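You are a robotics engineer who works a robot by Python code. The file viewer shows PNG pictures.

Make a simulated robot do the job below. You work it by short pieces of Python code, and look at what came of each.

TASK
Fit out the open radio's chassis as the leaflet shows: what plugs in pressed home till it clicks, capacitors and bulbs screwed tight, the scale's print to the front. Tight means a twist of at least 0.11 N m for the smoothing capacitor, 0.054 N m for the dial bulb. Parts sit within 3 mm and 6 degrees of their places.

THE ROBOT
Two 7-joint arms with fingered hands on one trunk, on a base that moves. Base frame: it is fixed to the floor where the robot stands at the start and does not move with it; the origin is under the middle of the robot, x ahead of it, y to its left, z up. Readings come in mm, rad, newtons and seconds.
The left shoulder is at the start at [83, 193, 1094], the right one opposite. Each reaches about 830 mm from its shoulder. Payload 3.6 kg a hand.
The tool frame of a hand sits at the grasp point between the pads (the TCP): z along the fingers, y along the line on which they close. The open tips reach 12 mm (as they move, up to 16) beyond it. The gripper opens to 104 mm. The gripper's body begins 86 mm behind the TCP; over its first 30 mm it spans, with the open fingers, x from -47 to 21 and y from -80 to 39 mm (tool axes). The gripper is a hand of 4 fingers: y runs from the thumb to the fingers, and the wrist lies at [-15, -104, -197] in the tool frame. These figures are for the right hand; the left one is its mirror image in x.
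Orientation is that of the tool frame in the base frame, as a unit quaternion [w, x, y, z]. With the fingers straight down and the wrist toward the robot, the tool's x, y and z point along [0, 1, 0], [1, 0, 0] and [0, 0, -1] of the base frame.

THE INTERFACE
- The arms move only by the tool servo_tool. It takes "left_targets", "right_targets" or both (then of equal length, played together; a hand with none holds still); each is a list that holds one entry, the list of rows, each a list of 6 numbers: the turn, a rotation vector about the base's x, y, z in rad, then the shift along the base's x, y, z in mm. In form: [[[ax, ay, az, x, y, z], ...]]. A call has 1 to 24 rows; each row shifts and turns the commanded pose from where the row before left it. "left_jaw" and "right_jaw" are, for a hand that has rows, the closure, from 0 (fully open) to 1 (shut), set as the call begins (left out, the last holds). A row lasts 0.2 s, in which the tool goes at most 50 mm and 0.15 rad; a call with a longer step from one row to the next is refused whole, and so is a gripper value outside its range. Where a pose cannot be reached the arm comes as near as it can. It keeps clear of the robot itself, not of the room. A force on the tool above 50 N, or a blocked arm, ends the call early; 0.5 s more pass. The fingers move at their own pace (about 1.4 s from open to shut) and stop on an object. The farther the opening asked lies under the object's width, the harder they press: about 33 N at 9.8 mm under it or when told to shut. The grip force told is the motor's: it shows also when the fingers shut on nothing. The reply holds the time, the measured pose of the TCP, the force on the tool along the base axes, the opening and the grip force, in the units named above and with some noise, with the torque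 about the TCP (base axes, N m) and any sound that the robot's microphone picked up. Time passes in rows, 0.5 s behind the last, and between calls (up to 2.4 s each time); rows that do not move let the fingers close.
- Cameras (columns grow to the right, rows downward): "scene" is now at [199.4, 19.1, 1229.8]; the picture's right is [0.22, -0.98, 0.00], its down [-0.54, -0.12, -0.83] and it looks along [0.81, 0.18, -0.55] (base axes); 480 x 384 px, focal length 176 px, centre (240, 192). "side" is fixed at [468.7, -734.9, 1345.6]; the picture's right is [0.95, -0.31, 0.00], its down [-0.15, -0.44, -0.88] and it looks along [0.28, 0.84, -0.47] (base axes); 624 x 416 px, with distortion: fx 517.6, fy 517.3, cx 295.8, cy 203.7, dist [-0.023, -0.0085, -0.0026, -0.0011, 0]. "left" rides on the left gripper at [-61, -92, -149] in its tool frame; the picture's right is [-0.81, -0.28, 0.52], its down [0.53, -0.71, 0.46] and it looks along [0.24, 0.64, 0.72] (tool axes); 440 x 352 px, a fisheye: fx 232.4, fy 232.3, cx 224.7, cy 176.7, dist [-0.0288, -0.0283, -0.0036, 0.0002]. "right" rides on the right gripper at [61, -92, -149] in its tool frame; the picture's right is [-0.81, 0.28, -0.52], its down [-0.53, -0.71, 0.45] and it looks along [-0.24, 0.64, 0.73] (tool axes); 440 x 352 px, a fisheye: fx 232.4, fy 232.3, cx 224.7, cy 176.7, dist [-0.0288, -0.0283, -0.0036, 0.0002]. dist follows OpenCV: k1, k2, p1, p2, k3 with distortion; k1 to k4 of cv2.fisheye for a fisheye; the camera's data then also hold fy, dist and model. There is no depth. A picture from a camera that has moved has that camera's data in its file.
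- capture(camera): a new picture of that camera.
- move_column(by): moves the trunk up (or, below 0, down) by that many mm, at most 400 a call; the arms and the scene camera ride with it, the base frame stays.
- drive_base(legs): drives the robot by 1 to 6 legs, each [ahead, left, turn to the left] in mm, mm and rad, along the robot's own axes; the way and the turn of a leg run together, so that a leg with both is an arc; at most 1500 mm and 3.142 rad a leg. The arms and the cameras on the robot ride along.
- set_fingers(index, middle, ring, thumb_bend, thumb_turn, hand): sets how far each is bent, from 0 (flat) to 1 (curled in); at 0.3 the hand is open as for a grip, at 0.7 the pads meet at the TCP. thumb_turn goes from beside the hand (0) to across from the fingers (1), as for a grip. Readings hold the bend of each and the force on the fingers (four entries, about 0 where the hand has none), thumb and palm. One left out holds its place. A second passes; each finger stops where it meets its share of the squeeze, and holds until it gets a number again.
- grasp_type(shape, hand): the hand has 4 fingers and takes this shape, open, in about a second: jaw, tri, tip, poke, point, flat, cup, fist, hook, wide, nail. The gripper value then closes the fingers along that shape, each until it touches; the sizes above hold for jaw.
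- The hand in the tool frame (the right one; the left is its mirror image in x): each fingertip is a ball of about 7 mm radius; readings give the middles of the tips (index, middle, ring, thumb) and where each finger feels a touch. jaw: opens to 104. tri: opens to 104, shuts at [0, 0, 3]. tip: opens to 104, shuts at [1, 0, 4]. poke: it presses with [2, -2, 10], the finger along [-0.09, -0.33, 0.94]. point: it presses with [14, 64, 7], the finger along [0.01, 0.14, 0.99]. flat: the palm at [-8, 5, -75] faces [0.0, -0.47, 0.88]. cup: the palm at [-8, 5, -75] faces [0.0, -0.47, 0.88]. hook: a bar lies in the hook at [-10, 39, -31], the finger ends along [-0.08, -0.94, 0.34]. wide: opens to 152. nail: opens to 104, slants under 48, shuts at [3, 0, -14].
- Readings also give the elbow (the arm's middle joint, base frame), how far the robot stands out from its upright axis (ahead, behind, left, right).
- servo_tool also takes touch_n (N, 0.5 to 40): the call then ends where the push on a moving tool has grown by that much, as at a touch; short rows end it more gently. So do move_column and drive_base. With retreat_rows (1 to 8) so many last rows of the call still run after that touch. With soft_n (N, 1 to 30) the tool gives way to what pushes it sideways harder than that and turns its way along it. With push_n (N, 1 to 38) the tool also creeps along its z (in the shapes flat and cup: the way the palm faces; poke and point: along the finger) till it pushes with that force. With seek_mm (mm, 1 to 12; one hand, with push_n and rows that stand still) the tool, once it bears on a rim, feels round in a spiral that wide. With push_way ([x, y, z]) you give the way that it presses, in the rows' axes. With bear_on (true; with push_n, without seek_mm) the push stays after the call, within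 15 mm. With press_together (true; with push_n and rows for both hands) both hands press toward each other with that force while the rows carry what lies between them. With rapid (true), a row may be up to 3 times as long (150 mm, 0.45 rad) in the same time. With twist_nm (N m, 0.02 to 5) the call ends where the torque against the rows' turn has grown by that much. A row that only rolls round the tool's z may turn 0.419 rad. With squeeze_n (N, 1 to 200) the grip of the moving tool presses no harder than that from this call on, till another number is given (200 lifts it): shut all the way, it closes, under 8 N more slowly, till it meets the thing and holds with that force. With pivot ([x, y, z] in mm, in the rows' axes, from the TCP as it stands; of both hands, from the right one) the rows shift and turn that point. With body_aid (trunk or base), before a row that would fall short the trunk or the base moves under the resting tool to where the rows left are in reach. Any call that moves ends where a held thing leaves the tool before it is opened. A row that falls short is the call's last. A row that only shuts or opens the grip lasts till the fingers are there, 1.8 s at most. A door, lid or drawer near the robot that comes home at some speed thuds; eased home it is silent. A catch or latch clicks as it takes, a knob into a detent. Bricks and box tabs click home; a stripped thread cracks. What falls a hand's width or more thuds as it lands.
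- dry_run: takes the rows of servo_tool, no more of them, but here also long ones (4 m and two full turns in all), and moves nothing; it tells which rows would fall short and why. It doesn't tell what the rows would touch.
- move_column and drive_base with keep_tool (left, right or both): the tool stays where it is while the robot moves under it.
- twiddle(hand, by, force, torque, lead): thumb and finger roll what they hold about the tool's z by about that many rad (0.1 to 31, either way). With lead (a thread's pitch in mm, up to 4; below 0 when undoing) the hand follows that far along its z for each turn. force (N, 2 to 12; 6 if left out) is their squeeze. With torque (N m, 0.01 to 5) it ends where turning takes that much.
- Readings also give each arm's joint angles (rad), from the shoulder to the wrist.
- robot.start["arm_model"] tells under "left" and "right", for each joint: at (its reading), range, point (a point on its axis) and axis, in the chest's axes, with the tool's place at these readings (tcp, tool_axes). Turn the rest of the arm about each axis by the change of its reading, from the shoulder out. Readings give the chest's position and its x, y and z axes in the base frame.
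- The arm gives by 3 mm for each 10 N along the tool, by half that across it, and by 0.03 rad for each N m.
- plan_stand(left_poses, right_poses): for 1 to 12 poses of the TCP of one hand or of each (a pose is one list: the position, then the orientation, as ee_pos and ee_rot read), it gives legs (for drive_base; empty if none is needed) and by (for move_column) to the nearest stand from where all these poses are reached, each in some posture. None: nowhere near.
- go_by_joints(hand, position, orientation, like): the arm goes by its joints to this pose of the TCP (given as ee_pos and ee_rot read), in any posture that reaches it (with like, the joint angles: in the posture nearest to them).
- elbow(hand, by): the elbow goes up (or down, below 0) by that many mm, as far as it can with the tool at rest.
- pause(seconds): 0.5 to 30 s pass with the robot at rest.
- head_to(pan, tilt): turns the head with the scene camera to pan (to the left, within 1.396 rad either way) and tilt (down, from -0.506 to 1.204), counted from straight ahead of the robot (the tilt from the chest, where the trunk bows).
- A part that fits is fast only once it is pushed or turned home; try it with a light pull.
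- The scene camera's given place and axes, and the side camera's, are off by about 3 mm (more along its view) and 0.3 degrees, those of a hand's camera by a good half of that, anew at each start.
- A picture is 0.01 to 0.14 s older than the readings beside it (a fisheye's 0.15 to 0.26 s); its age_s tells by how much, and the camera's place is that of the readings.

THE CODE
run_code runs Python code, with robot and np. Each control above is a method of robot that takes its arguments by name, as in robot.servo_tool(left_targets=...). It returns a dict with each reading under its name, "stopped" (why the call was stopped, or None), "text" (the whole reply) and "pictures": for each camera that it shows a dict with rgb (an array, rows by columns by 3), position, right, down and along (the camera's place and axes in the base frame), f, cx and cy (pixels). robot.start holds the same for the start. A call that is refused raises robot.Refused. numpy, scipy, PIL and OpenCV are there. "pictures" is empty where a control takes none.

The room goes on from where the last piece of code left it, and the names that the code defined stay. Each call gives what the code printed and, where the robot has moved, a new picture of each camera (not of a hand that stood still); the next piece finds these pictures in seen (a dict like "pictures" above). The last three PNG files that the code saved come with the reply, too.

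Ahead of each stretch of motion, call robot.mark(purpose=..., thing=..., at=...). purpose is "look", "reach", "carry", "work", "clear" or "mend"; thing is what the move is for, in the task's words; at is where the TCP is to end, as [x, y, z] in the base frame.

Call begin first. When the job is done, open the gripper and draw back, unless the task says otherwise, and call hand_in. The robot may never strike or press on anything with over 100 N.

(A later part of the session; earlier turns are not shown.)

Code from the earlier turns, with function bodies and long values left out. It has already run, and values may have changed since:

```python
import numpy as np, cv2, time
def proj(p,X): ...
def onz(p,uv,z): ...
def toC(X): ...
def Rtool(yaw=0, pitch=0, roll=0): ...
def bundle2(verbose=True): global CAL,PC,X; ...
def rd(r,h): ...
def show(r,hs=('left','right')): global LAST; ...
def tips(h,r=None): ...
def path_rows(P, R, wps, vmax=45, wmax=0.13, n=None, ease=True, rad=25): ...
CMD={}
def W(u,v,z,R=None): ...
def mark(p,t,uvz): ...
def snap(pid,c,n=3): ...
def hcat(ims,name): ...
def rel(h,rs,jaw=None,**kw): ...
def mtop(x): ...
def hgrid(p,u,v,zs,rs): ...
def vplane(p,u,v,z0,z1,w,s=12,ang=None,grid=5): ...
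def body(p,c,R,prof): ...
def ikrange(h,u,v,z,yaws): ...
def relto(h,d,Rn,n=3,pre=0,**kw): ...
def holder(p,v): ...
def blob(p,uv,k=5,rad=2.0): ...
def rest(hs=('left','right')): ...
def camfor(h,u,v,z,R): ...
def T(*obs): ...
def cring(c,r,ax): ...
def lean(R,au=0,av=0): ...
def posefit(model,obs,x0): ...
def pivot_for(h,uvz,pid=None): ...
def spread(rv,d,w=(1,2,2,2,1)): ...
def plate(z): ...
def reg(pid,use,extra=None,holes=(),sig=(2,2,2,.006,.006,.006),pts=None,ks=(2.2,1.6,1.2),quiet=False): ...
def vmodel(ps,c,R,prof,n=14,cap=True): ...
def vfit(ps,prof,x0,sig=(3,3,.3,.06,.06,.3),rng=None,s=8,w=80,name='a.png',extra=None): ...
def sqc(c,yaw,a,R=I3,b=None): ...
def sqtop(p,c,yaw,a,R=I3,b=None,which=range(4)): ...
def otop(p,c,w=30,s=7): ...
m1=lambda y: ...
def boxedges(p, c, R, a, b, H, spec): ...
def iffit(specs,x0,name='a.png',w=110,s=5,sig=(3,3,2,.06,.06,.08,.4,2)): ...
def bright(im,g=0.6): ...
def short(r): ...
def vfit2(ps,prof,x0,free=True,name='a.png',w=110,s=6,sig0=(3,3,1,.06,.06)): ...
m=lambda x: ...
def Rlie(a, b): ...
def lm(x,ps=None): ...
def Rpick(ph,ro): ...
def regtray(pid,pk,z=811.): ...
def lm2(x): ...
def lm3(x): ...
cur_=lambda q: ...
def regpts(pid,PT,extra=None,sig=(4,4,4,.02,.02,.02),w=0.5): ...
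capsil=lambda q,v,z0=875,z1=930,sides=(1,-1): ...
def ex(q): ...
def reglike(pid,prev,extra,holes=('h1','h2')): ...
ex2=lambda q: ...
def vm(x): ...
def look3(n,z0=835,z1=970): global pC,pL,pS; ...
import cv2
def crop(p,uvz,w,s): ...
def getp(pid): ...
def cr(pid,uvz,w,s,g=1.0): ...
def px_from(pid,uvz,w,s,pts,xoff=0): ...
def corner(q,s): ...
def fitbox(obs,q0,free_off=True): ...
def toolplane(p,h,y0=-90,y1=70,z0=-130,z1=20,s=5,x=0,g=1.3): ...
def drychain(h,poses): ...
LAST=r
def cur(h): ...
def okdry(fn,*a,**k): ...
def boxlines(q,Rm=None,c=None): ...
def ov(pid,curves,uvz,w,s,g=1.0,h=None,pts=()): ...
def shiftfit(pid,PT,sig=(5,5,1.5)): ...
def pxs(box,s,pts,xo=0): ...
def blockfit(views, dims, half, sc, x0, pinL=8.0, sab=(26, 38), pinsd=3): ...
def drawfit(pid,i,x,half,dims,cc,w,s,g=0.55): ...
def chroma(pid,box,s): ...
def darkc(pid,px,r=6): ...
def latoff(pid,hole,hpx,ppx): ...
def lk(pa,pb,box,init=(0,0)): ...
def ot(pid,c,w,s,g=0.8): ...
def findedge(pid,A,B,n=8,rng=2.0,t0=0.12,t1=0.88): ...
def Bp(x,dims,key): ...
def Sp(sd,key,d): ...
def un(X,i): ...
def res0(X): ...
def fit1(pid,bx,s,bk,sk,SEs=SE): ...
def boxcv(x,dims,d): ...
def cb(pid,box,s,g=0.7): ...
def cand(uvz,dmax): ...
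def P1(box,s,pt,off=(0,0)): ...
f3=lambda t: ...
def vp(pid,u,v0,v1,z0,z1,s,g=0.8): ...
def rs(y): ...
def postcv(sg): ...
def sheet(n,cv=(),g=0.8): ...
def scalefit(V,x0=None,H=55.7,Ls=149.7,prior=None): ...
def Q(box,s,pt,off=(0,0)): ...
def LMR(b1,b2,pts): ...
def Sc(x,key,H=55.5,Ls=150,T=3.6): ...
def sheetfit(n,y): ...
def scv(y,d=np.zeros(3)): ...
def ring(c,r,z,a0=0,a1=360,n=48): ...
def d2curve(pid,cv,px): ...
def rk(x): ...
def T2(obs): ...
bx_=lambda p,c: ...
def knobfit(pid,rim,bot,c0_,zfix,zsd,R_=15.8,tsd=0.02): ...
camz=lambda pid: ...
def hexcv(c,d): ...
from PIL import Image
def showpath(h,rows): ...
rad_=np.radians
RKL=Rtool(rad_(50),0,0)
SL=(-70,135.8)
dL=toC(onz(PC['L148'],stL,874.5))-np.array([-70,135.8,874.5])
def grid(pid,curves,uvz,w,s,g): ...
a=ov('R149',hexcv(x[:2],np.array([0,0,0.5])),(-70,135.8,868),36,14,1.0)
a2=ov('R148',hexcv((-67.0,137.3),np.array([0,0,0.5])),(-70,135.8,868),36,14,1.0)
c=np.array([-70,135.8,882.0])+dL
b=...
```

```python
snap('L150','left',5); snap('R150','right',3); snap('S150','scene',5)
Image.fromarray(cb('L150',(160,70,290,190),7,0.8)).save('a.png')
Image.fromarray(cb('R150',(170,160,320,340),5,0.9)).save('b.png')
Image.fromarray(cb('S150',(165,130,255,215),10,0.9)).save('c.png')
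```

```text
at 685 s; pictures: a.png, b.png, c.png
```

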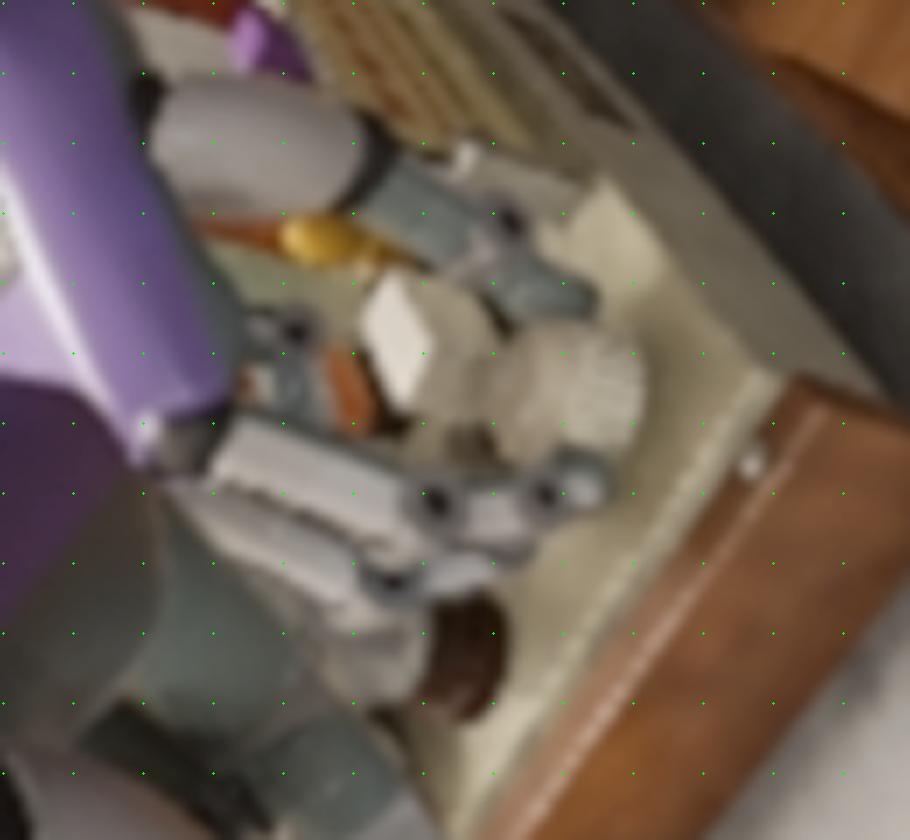

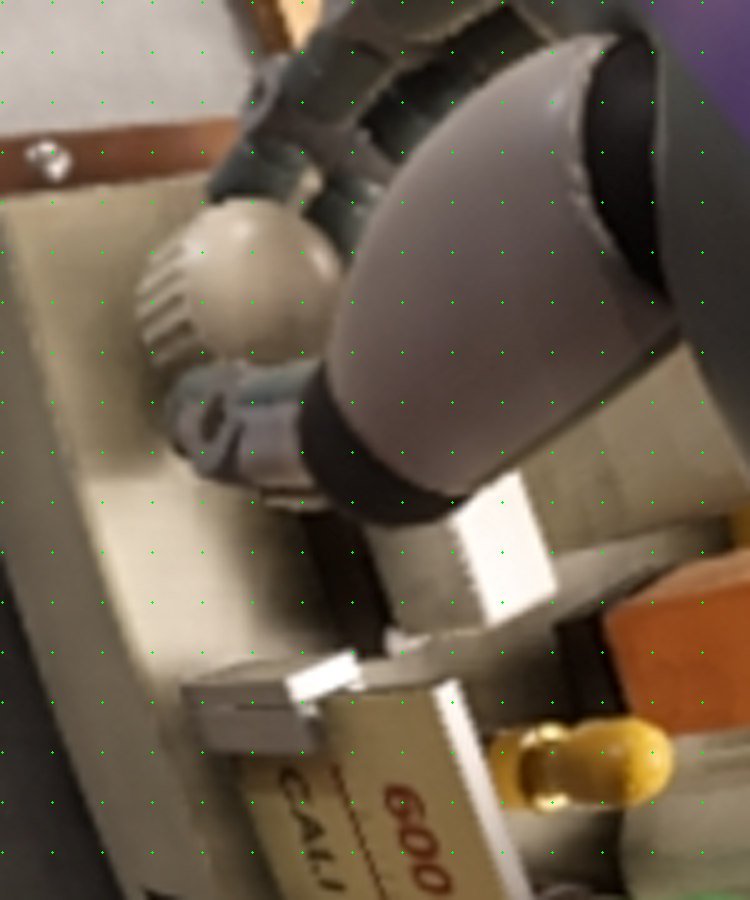

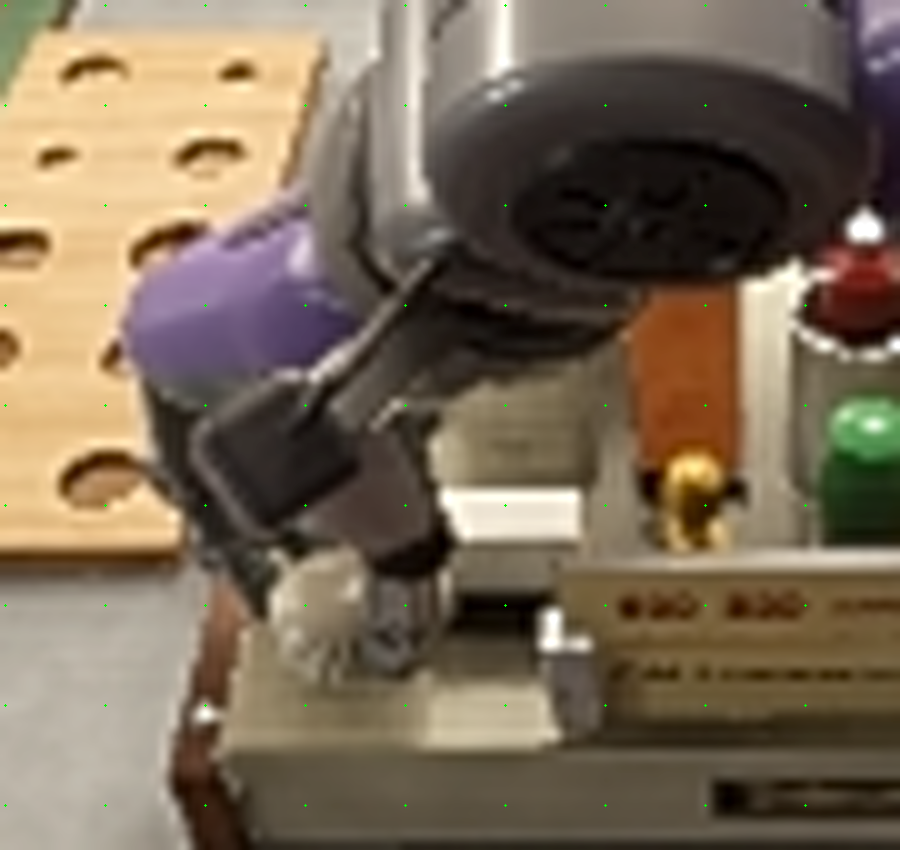

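```python
CMD.clear()
p0=toC(rd(LAST,'right')[0]); print(p0)
wq=[W(p0[0],p0[1],925,RKL),W(-85,128,975,RKL),W(-150,0,995,Rtool(rad_(22),0,0))]
rows=[[0.]*6]*2+path_rows(*cur('right'),wq,vmax=28,rad=14)+[[0.]*6]*3
showpath('right',rows)
print(robot.dry_run(right_targets=[rows])['text'])
```

```text
[-68.605 135.764 875.5  ]
[-68.6 135.8 875.5] yaw 50
[-68.6 135.8 875.5] yaw 50
[-68.6 135.8 888.4] yaw 50
[-68.7 135.7 914.3] yaw 50
[-73.3 133.6 939.2] yaw 50
[-81.2 129.7 963.3] yaw 50
[-91.  116.1 976.8] yaw 47
[-102.6   93.4  980.4] yaw 42
[-114.1   70.6  984. ] yaw 37
[-125.7   47.8  987.5] yaw 32
[-137.3   25.1  991.1] yaw 27
[-146.     8.   993.8] yaw 24
[-150.   -0.  995.] yaw 22
[-150.   -0.  995.] yaw 22
[-150.   -0.  995.] yaw 22
[-150.   -0.  995.] yaw 22
every row is in reach
right fingertips at the last pose, as now bent (base frame): [[582.0, -20.0, 991.0], [593.0, -33.0, 991.0], [589.0, -60.0, 1061.0], [560.0, -53.0, 992.0]]
at 685 s; pictures: scene, side
```

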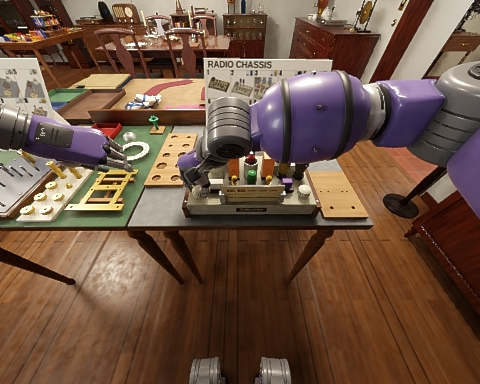

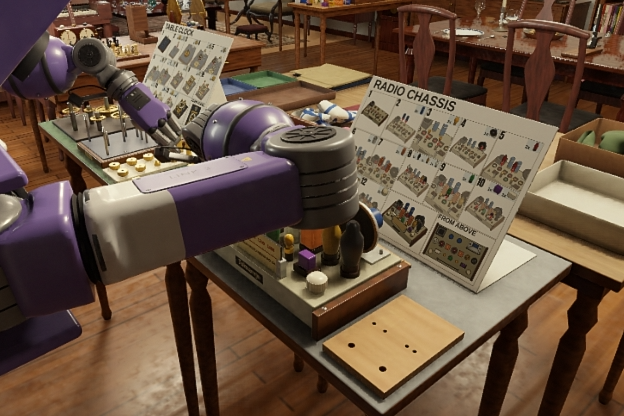

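```python
wq=[W(p0[0],p0[1],925,RKL),W(-85,128,975,RKL),W(-135,-105,985,Rtool(rad_(8),0,0))]
rows=[[0.]*6]*2+path_rows(*cur('right'),wq,vmax=30,rad=14)+[[0.]*6]*3
t=robot.dry_run(right_targets=[rows])['text']; print(len(rows),t[:40])
if 'every row' in t:
    mark('clear','left tuning knob',(-135,-105,985))
    r=robot.servo_tool(right_targets=[rows],right_jaw=0.63); show(r,['right'])
    if not r['stopped']: CMD['right']=wq[-1]
    snap('R151','right',5); snap('L151','left',5); snap('S151','scene',5); snap('C151','side',5)
    Image.fromarray(cv2.resize(PC['R151']['rgb'],None,fx=3,fy=3,interpolation=cv2.INTER_CUBIC)).save('a.png')
    Image.fromarray(cv2.resize(PC['L151']['rgb'],None,fx=3,fy=3,interpolation=cv2.INTER_CUBIC)).save('b.png')
```

```text
18 every row is in reach
right fingertips a
t 689.9 stopped: None right joints allow a turn about the tool's z of: [5.236, -0.698]
  r uvz [-136.4 -105.5  984.2] rot [-0.4 -0.3  8.2] F [-0.   0.5  0.2] M [-0.007 -0.019  0.   ] w 38.4 g 0.1 ff [0.0, 0.1, 0.0, 0.0, 0.1, 0.0]
at 690 s; pictures: scene, right, side, a.png, b.png
```

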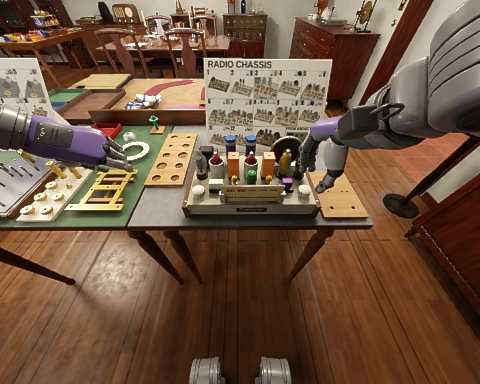

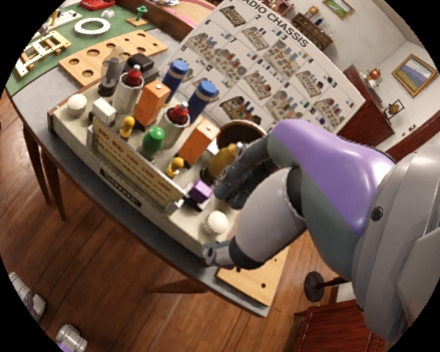

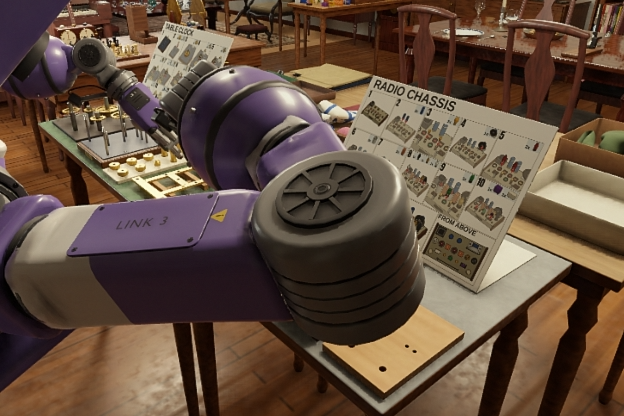

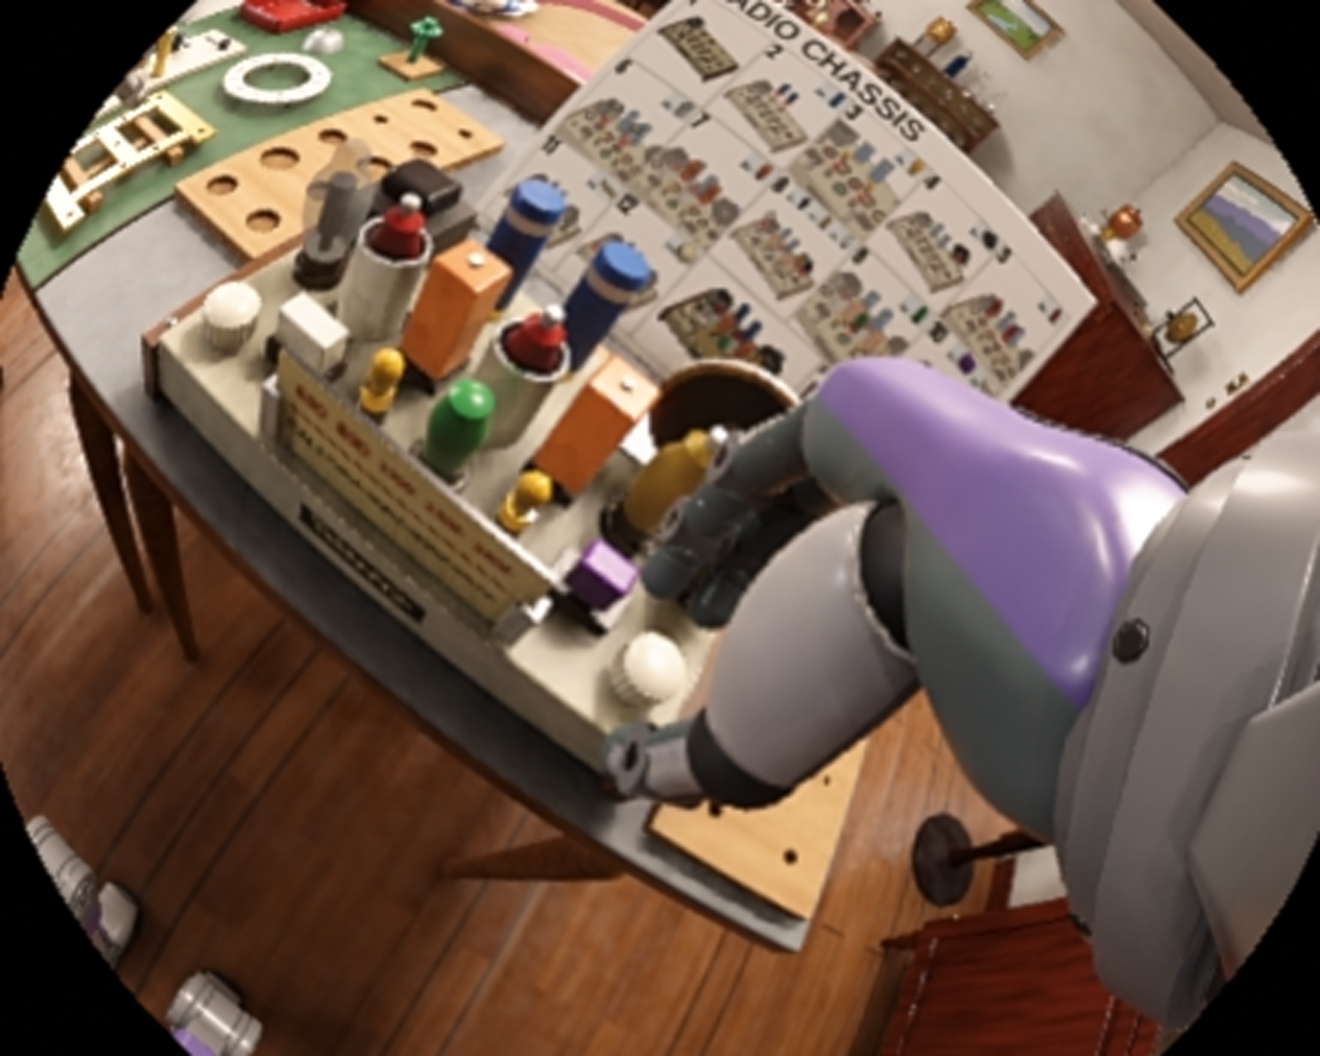

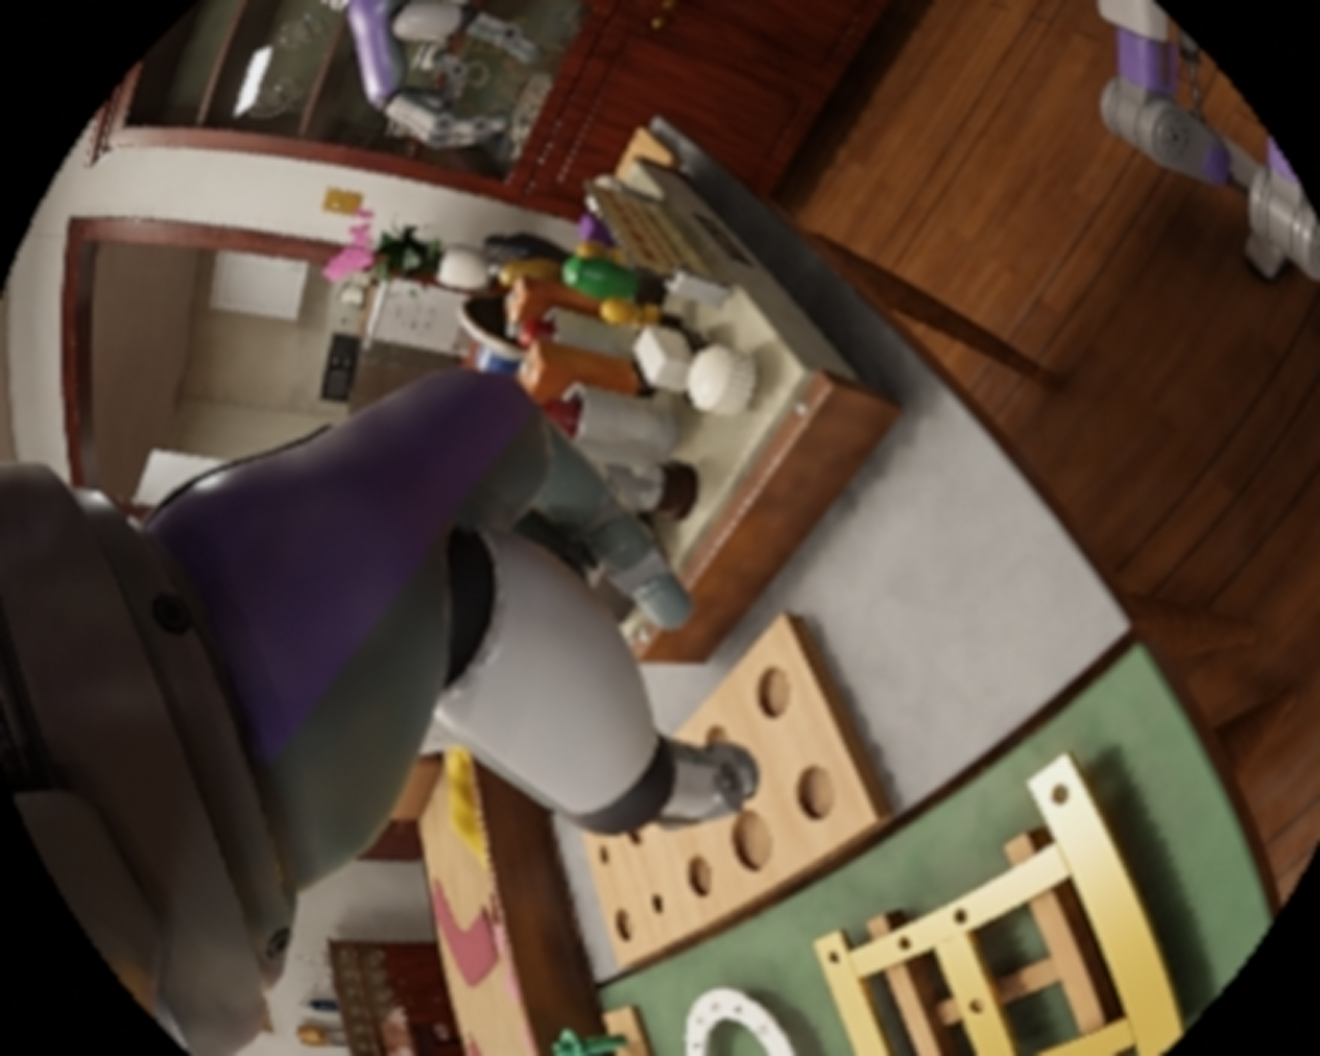

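```python
def rect(pid,quad,w=900,h=620):
    p=PC[pid]
    # rays of the four corners -> homography on the undistorted plane
    cam=np.array(p['position']); 
    dirs=[(onz(p,np.array(q,float),700)-cam) for q in quad]
    A=np.array([p['right'],p['down'],p['along']])
    n=np.array([(A@d_)[:2]/(A@d_)[2] for d_ in dirs],np.float32)
    H=cv2.getPerspectiveTransform(np.array([[0,0],[w,0],[w,h],[0,h]],np.float32),n)
    X,Y=np.meshgrid(np.arange(w),np.arange(h)); q=H@np.stack([X.ravel(),Y.ravel(),np.ones(w*h)]); q=q/q[2]
    P=cam+200*(np.linalg.inv(A)@q).T
    px=proj(p,P).astype(np.float32)
    return cv2.remap(p['rgb'],px[:,0].reshape(h,w),px[:,1].reshape(h,w),cv2.INTER_CUBIC)
im=rect('R147',[(201,20),(290,78),(243,129),(168,66)])
Image.fromarray(bright(im,0.75)).save('a.png')
cv_=[]
for c,r_,z in [((0,92),19.3,912),((0,0),19.3,912),((-70,135.8),15.8,875),((-70,-135.8),15.8,875)]: cv_.append(ring(c,r_,z))
cv_.append(np.array([[-90,74,866],[-90,74,911.5],[-90,-74,911.5],[-90,-74,866]]))
pts=[(0,138,947),(0,92,938),(0,0,938),(0,-92,944),(0,-138,953),(-50,0,918),(-50,44,906),(-50,-44,906),(-52,92,887),(-52,-92,889)]
Image.fromarray(ov('R151',cv_,(-30,0,900),220,5,0.85,pts=pts)).save('b.png')
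Image.fromarray(ov('S151',cv_,(-10,0,900),150,8,0.85,h=100,pts=pts)).save('c.png')
```

```text
at 690 s; pictures: a.png, b.png, c.png
```

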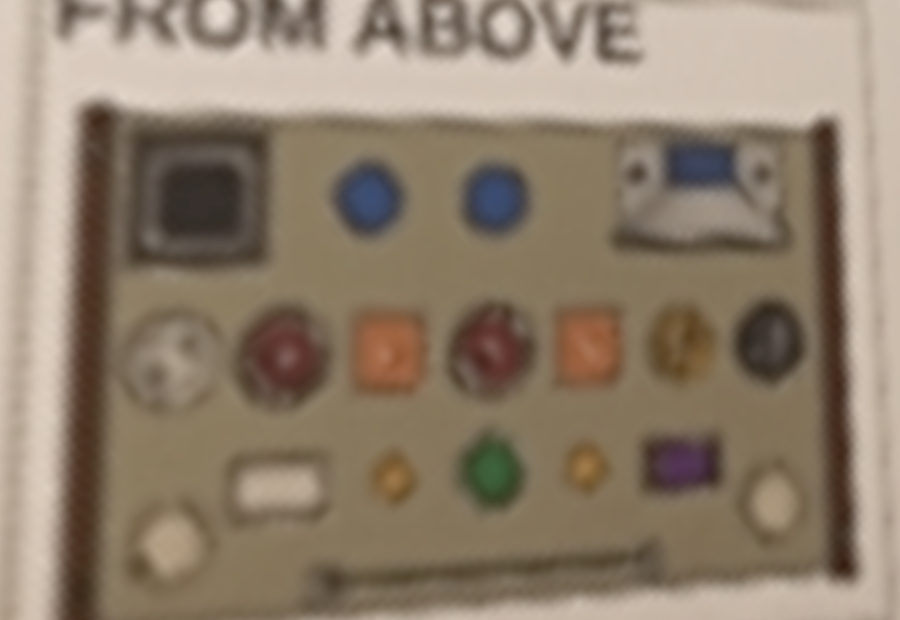

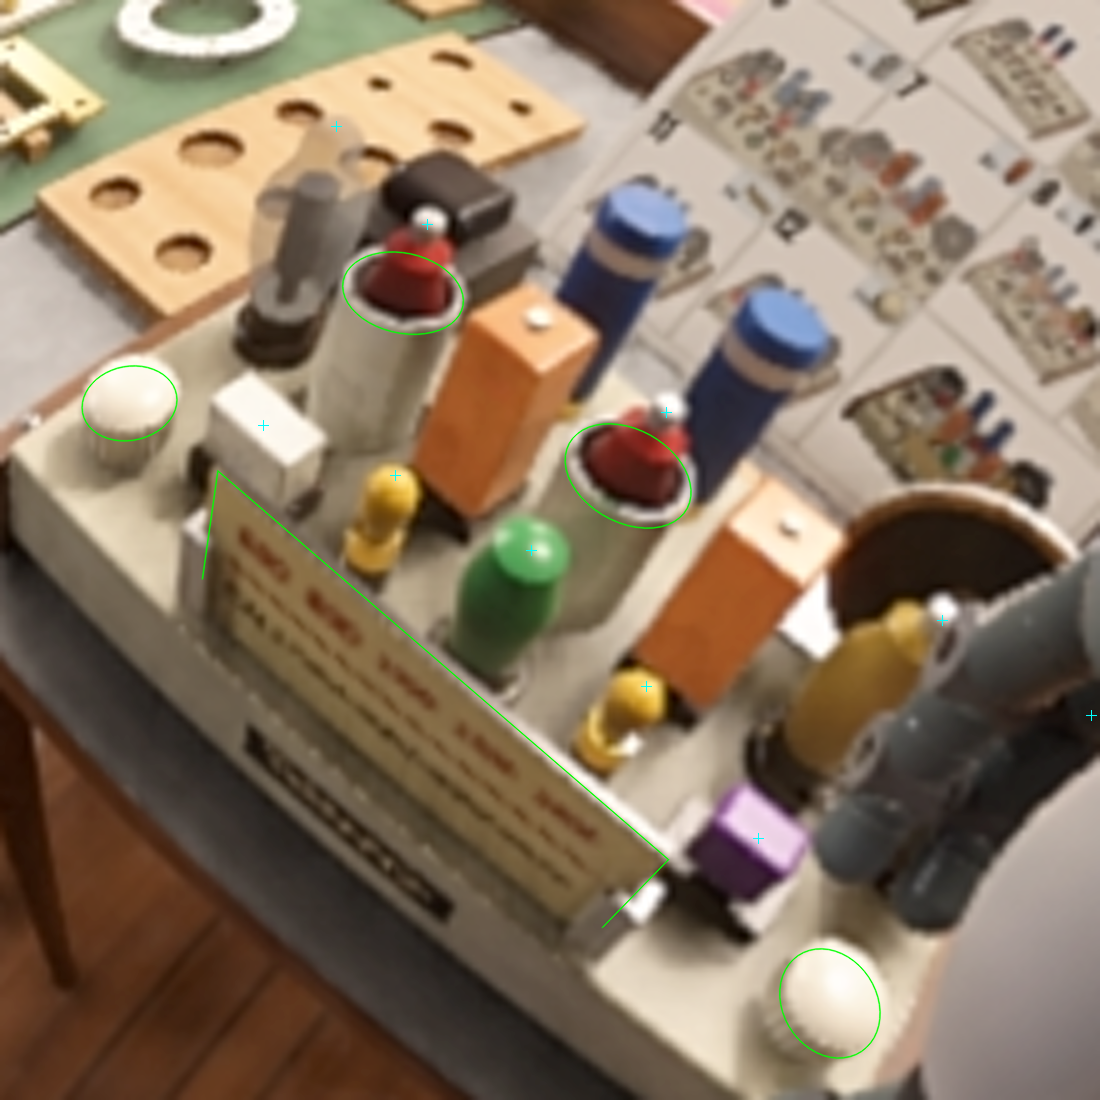

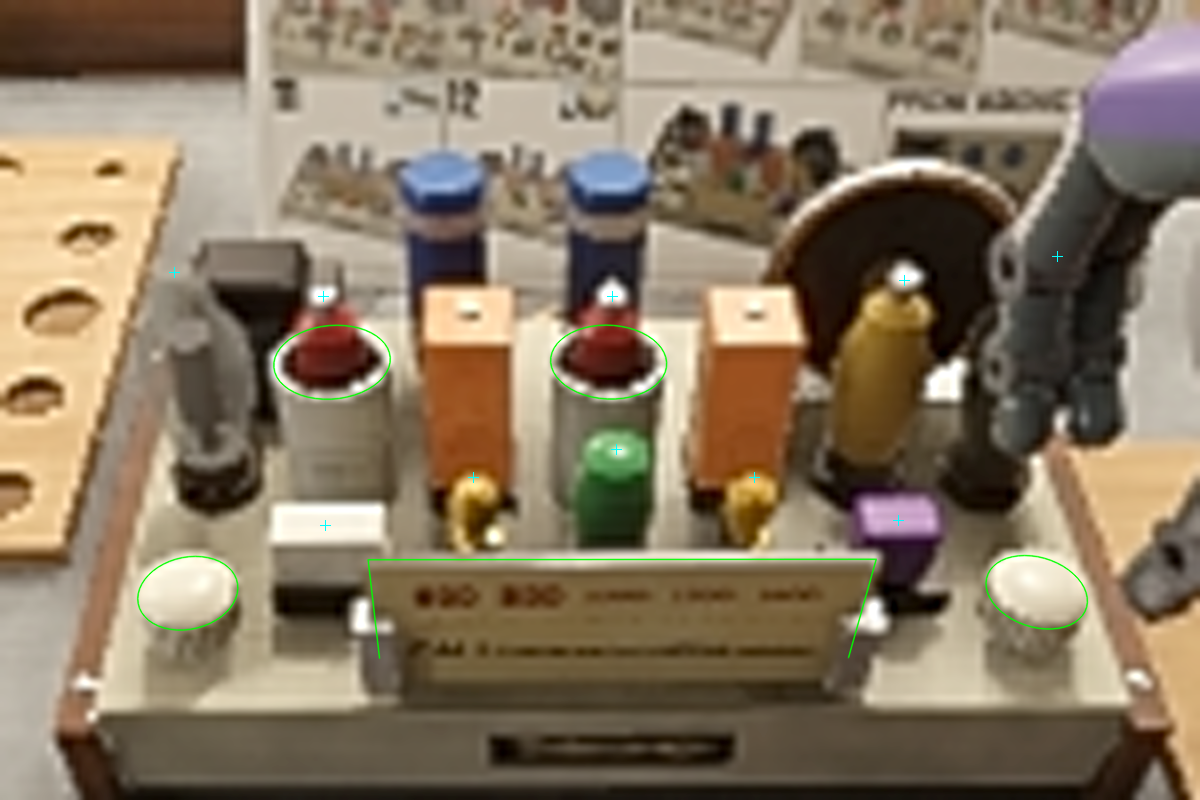

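```python
CMD.clear()
wr=[W(-225,-190,990,Rtool(rad_(8),0,0))]
wl=[W(-170,315,990,cur('left')[1])]
rr=path_rows(*cur('right'),wr,n=7)+[[0.]*6]*2
rl=path_rows(*cur('left'),wl,n=7)+[[0.]*6]*2
t=robot.dry_run(right_targets=[rr],left_targets=[rl])['text']; print(len(rr),len(rl),t[:300])
if 'every row' in t:
    mark('clear','radio chassis',(-225,-190,990))
    r=robot.servo_tool(right_targets=[rr],left_targets=[rl],right_jaw=0.0,left_jaw=0.0); show(r,['left','right'])
    snap('R152','right',5); snap('L152','left',5); snap('S152','scene',6); snap('C152','side',5)
    Image.fromarray(ov('S152',cv_,(-10,0,900),160,8,0.85,h=100,pts=pts)).save('a.png')
    Image.fromarray(ov('C149',[ring((-70,-135.8),15.8,875),ring((-70,-135.8),15.8,860)],(10,-110,890),150,7,0.85,pts=pts)).save('b.png')
```

```text
9 9 right hand would fall short: row 2, 3, 4, 5, 6, 7 (row 2: joint 4 at its end (1 is at the shoulder); short by 13.0 mm and 0.0 rad; the last pose is in reach with the trunk moved by -150.0 mm; with body_aid the robot looks for a place from which the rows are in reach)
left fingertips at the last pose
at 690 s; pictures: scene, side
```

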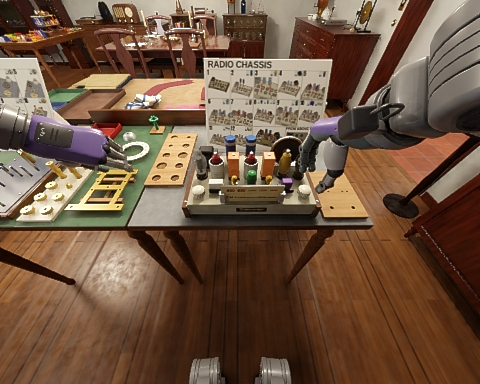

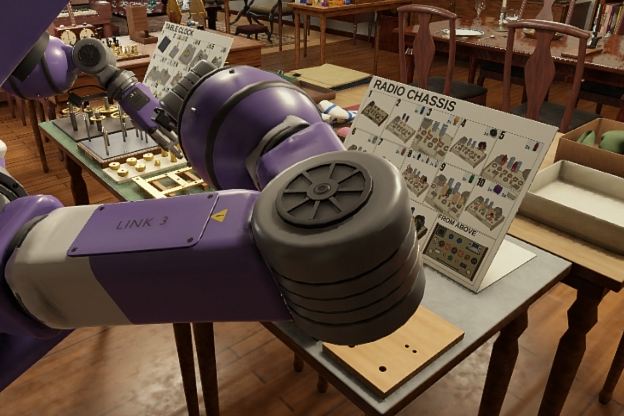

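```python
for tgt in [(-130,-310,995),(-110,-320,995),(-90,-320,995)]:
    wr=[W(*tgt,Rtool(rad_(8),0,0))]
    rr=path_rows(*cur('right'),wr,n=8)+[[0.]*6]*2
    rl=path_rows(*cur('left'),wl,n=8)+[[0.]*6]*2
    t=robot.dry_run(right_targets=[rr],left_targets=[rl])['text']; print(tgt,len(rr),len(rl),t[:200])
    if 'every row' in t: break
if 'every row' in t:
    mark('clear','radio chassis',tgt)
    r=robot.servo_tool(right_targets=[rr],left_targets=[rl],right_jaw=0.0,left_jaw=0.0); show(r,['left','right'])
    snap('R152','right',5); snap('L152','left',5); snap('S152','scene',6); snap('C152','side',5)
    Image.fromarray(ov('S152',cv_,(-10,0,900),160,8,0.85,h=100,pts=pts)).save('a.png')
    Image.fromarray(ov('C149',[ring((-70,-135.8),15.8,875),ring((-70,-135.8),15.8,860)],(10,-110,890),150,7,0.85,pts=pts)).save('b.png')
    Image.fromarray(ov('R152',cv_,(0,-40,900),200,6,0.85,pts=pts)).save('c.png')
```

```text
(-130, -310, 995) 10 10 every row is in reach
left fingertips at the last pose, as now bent (base frame): [[452.0, 224.0, 987.0], [424.0, 245.0, 1037.0], [432.0, 251.0, 1052.0], [432.0, 273.0, 988.0]]
right fingertips at the
t 692.1 stopped: None left joints allow a turn about the tool's z of: [2.618, -0.698] | right joints allow a turn about the tool's z of: [5.76, -0.175]
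  l uvz [-170.4  314.4  990.1] rot [ 23.6 -23.6 -87.8] F [ 0.1  0.3 -0.2] M [0.022 0.002 0.01 ] w 98.5 g 0.1 ff [0.1, 0.0, 0.0, 0.0, 0.1, 0.1]
  r uvz [-130.1 -308.3  994.9] rot [0.5 0.3 7.9] F [-0.2 -0.6  0.2] M [-0.009  0.004  0.01 ] w 97.3 g 0.1 ff [0.0, 0.0, 0.0, 0.0, 0.0, 0.0]
Traceback (most recent call last):
  File "code327", line 12, in <module>
    Image.fromarray(ov('C149',[ring((-70,-135.8),15.8,875),ring((-70,-135.8),15.8,860)],(10,-110,890),150,7,0.85,pts=pts)).save('b.png')
                    ~~^^^^^^^^^^^^^^^^^^^^^^^^^^^^^^^^^^^^^^^^^^^^^^^^^^^^^^^^^^^^^^^^^^^^^^^^^^^^^^^^^^^^^^^^^^^^^^^^^^^
  File "code213", line 9, in ov
    p=PC[pid];x0,y0,x1,y1=boxat(p,uvz,w,h)
      ~~^^^^^
KeyError: 'C149'
at 693 s; pictures: scene, right, left, side, a.png
```

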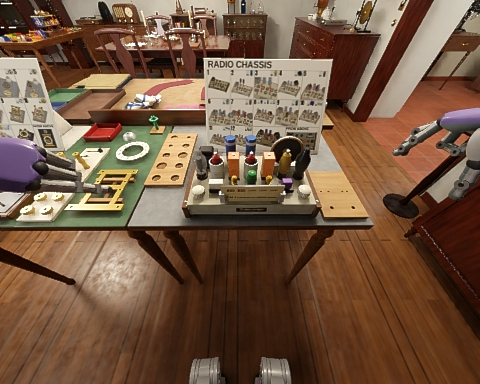

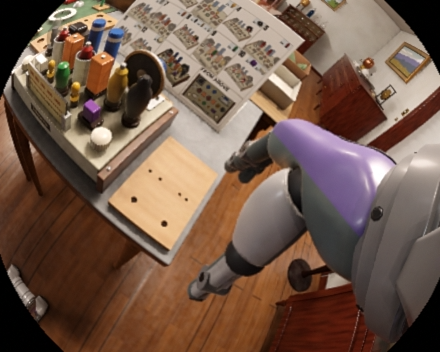

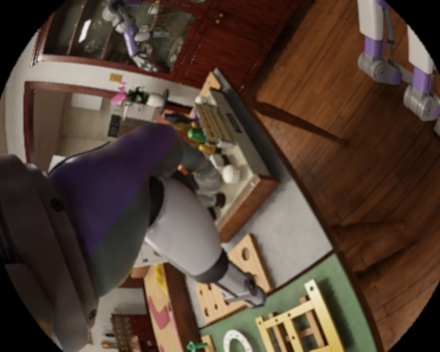

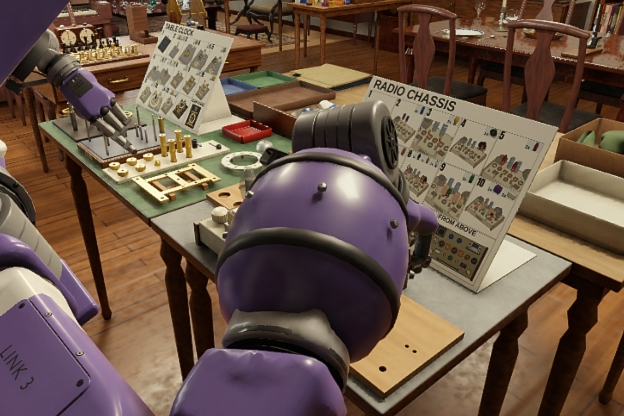

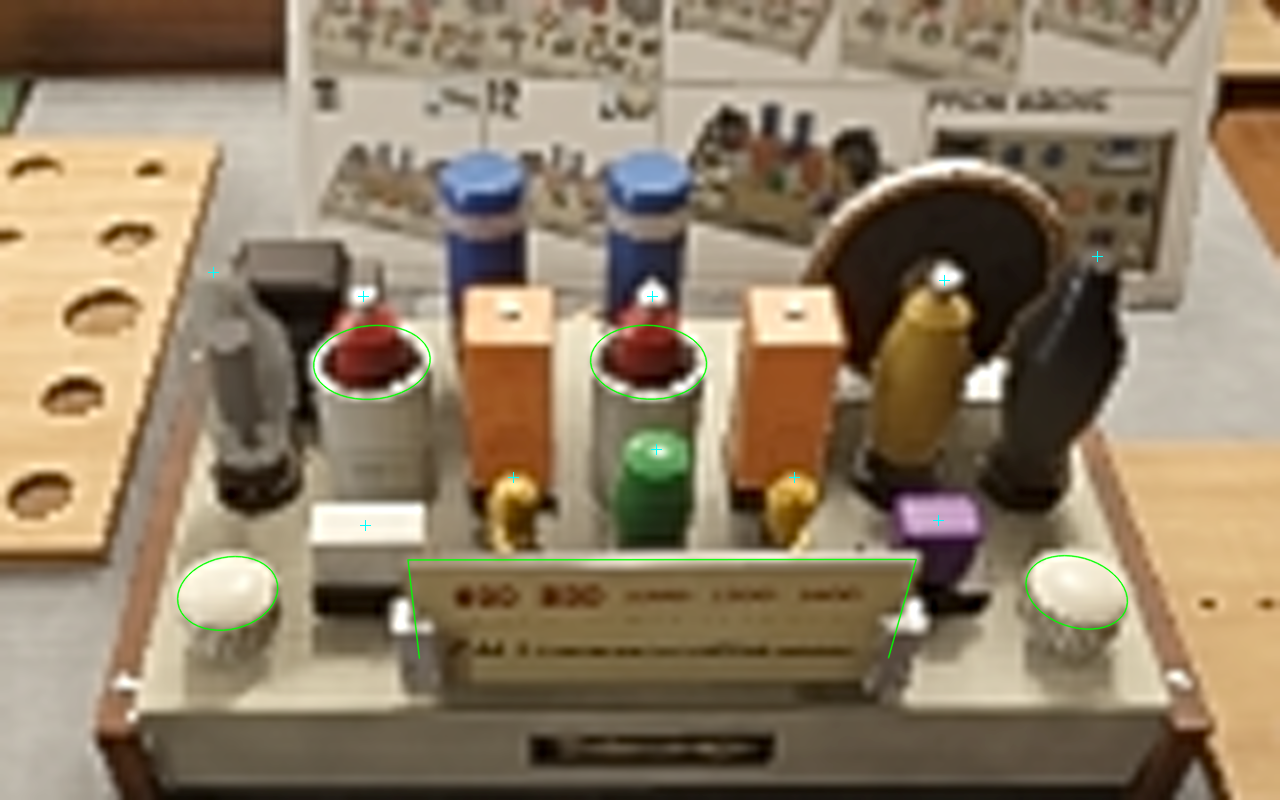

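```python
Image.fromarray(ov('C148',[ring((-70,-135.8),15.8,875),ring((-70,-135.8),15.8,860)],(10,-110,890),150,7,0.85,pts=pts)).save('b.png')
Image.fromarray(ov('R152',cv_,(0,-60,900),170,6,0.85,pts=pts)).save('c.png')
```

```text
at 693 s; pictures: b.png, c.png
```

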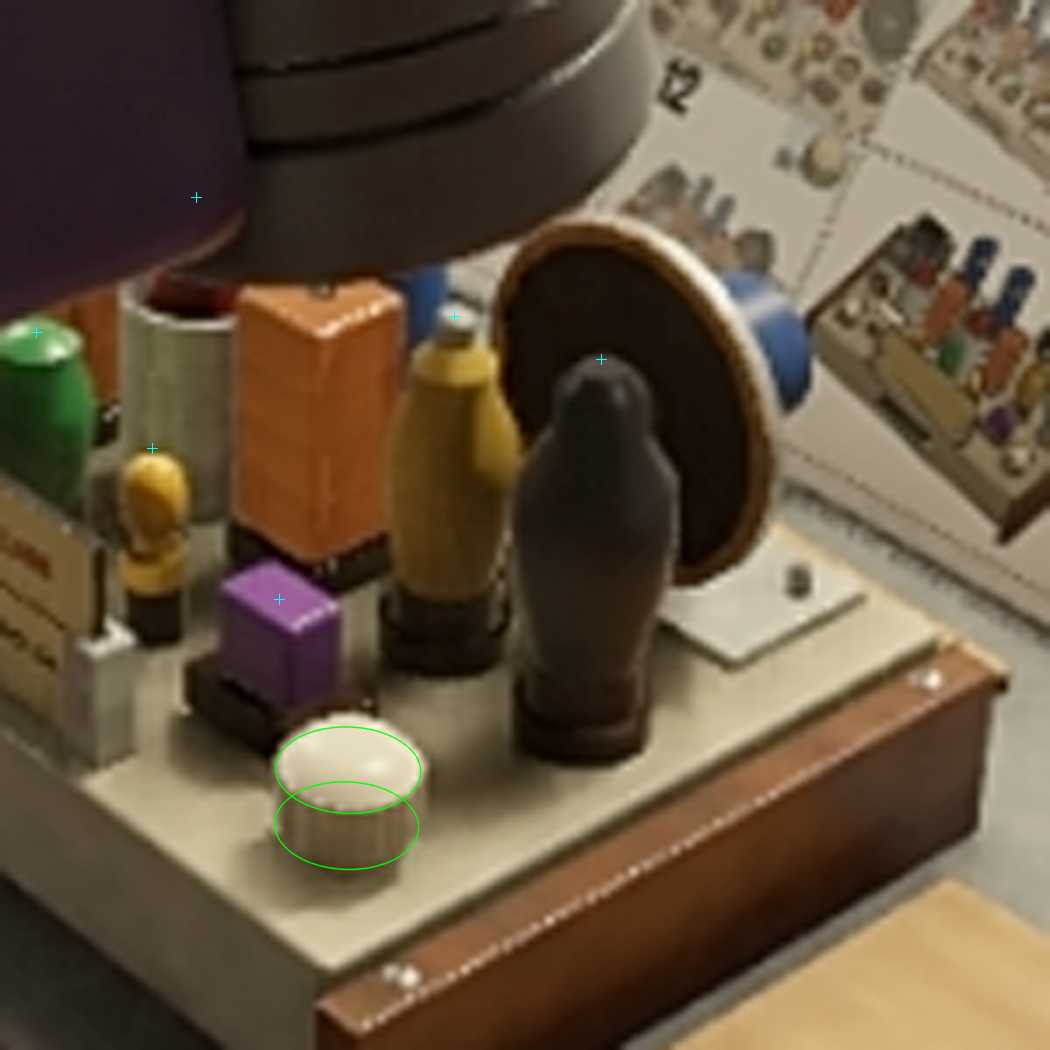

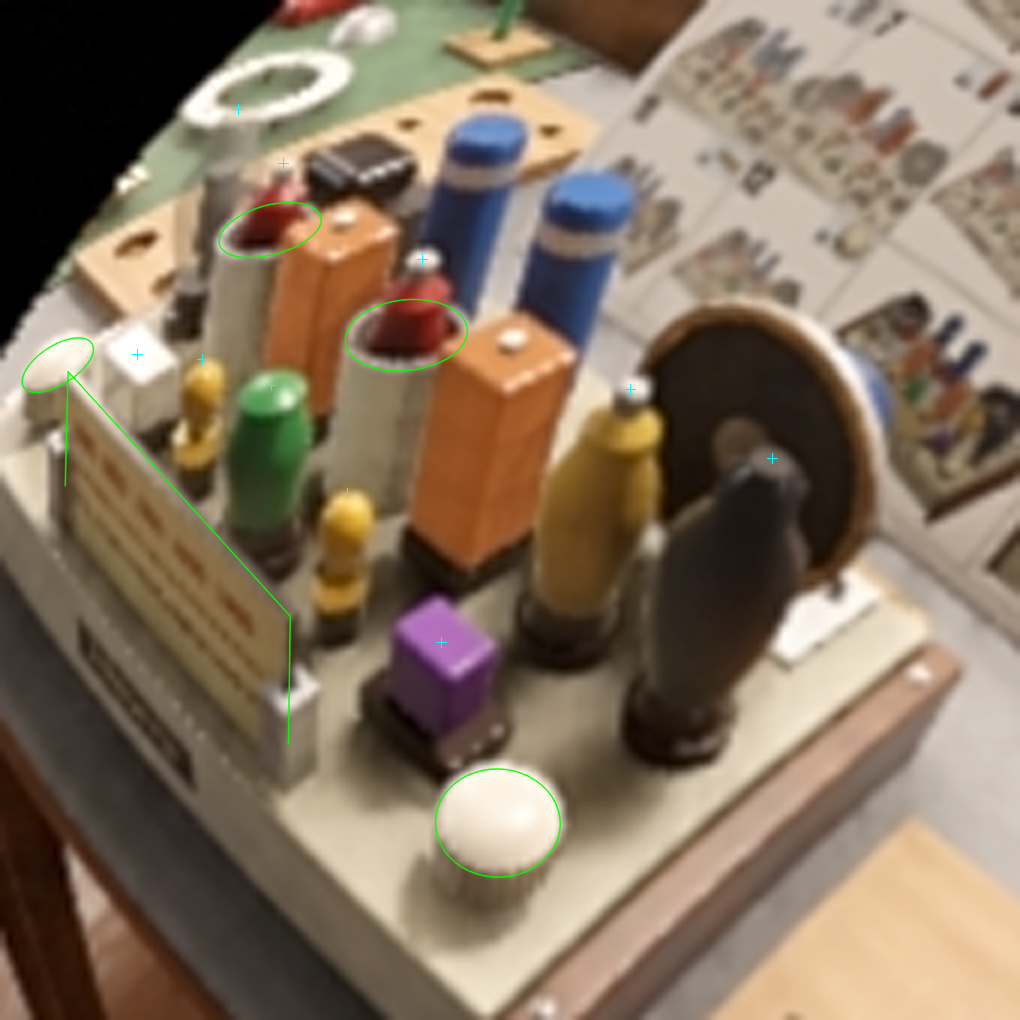

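Request:
hand_in()

```text
Handed in.
```

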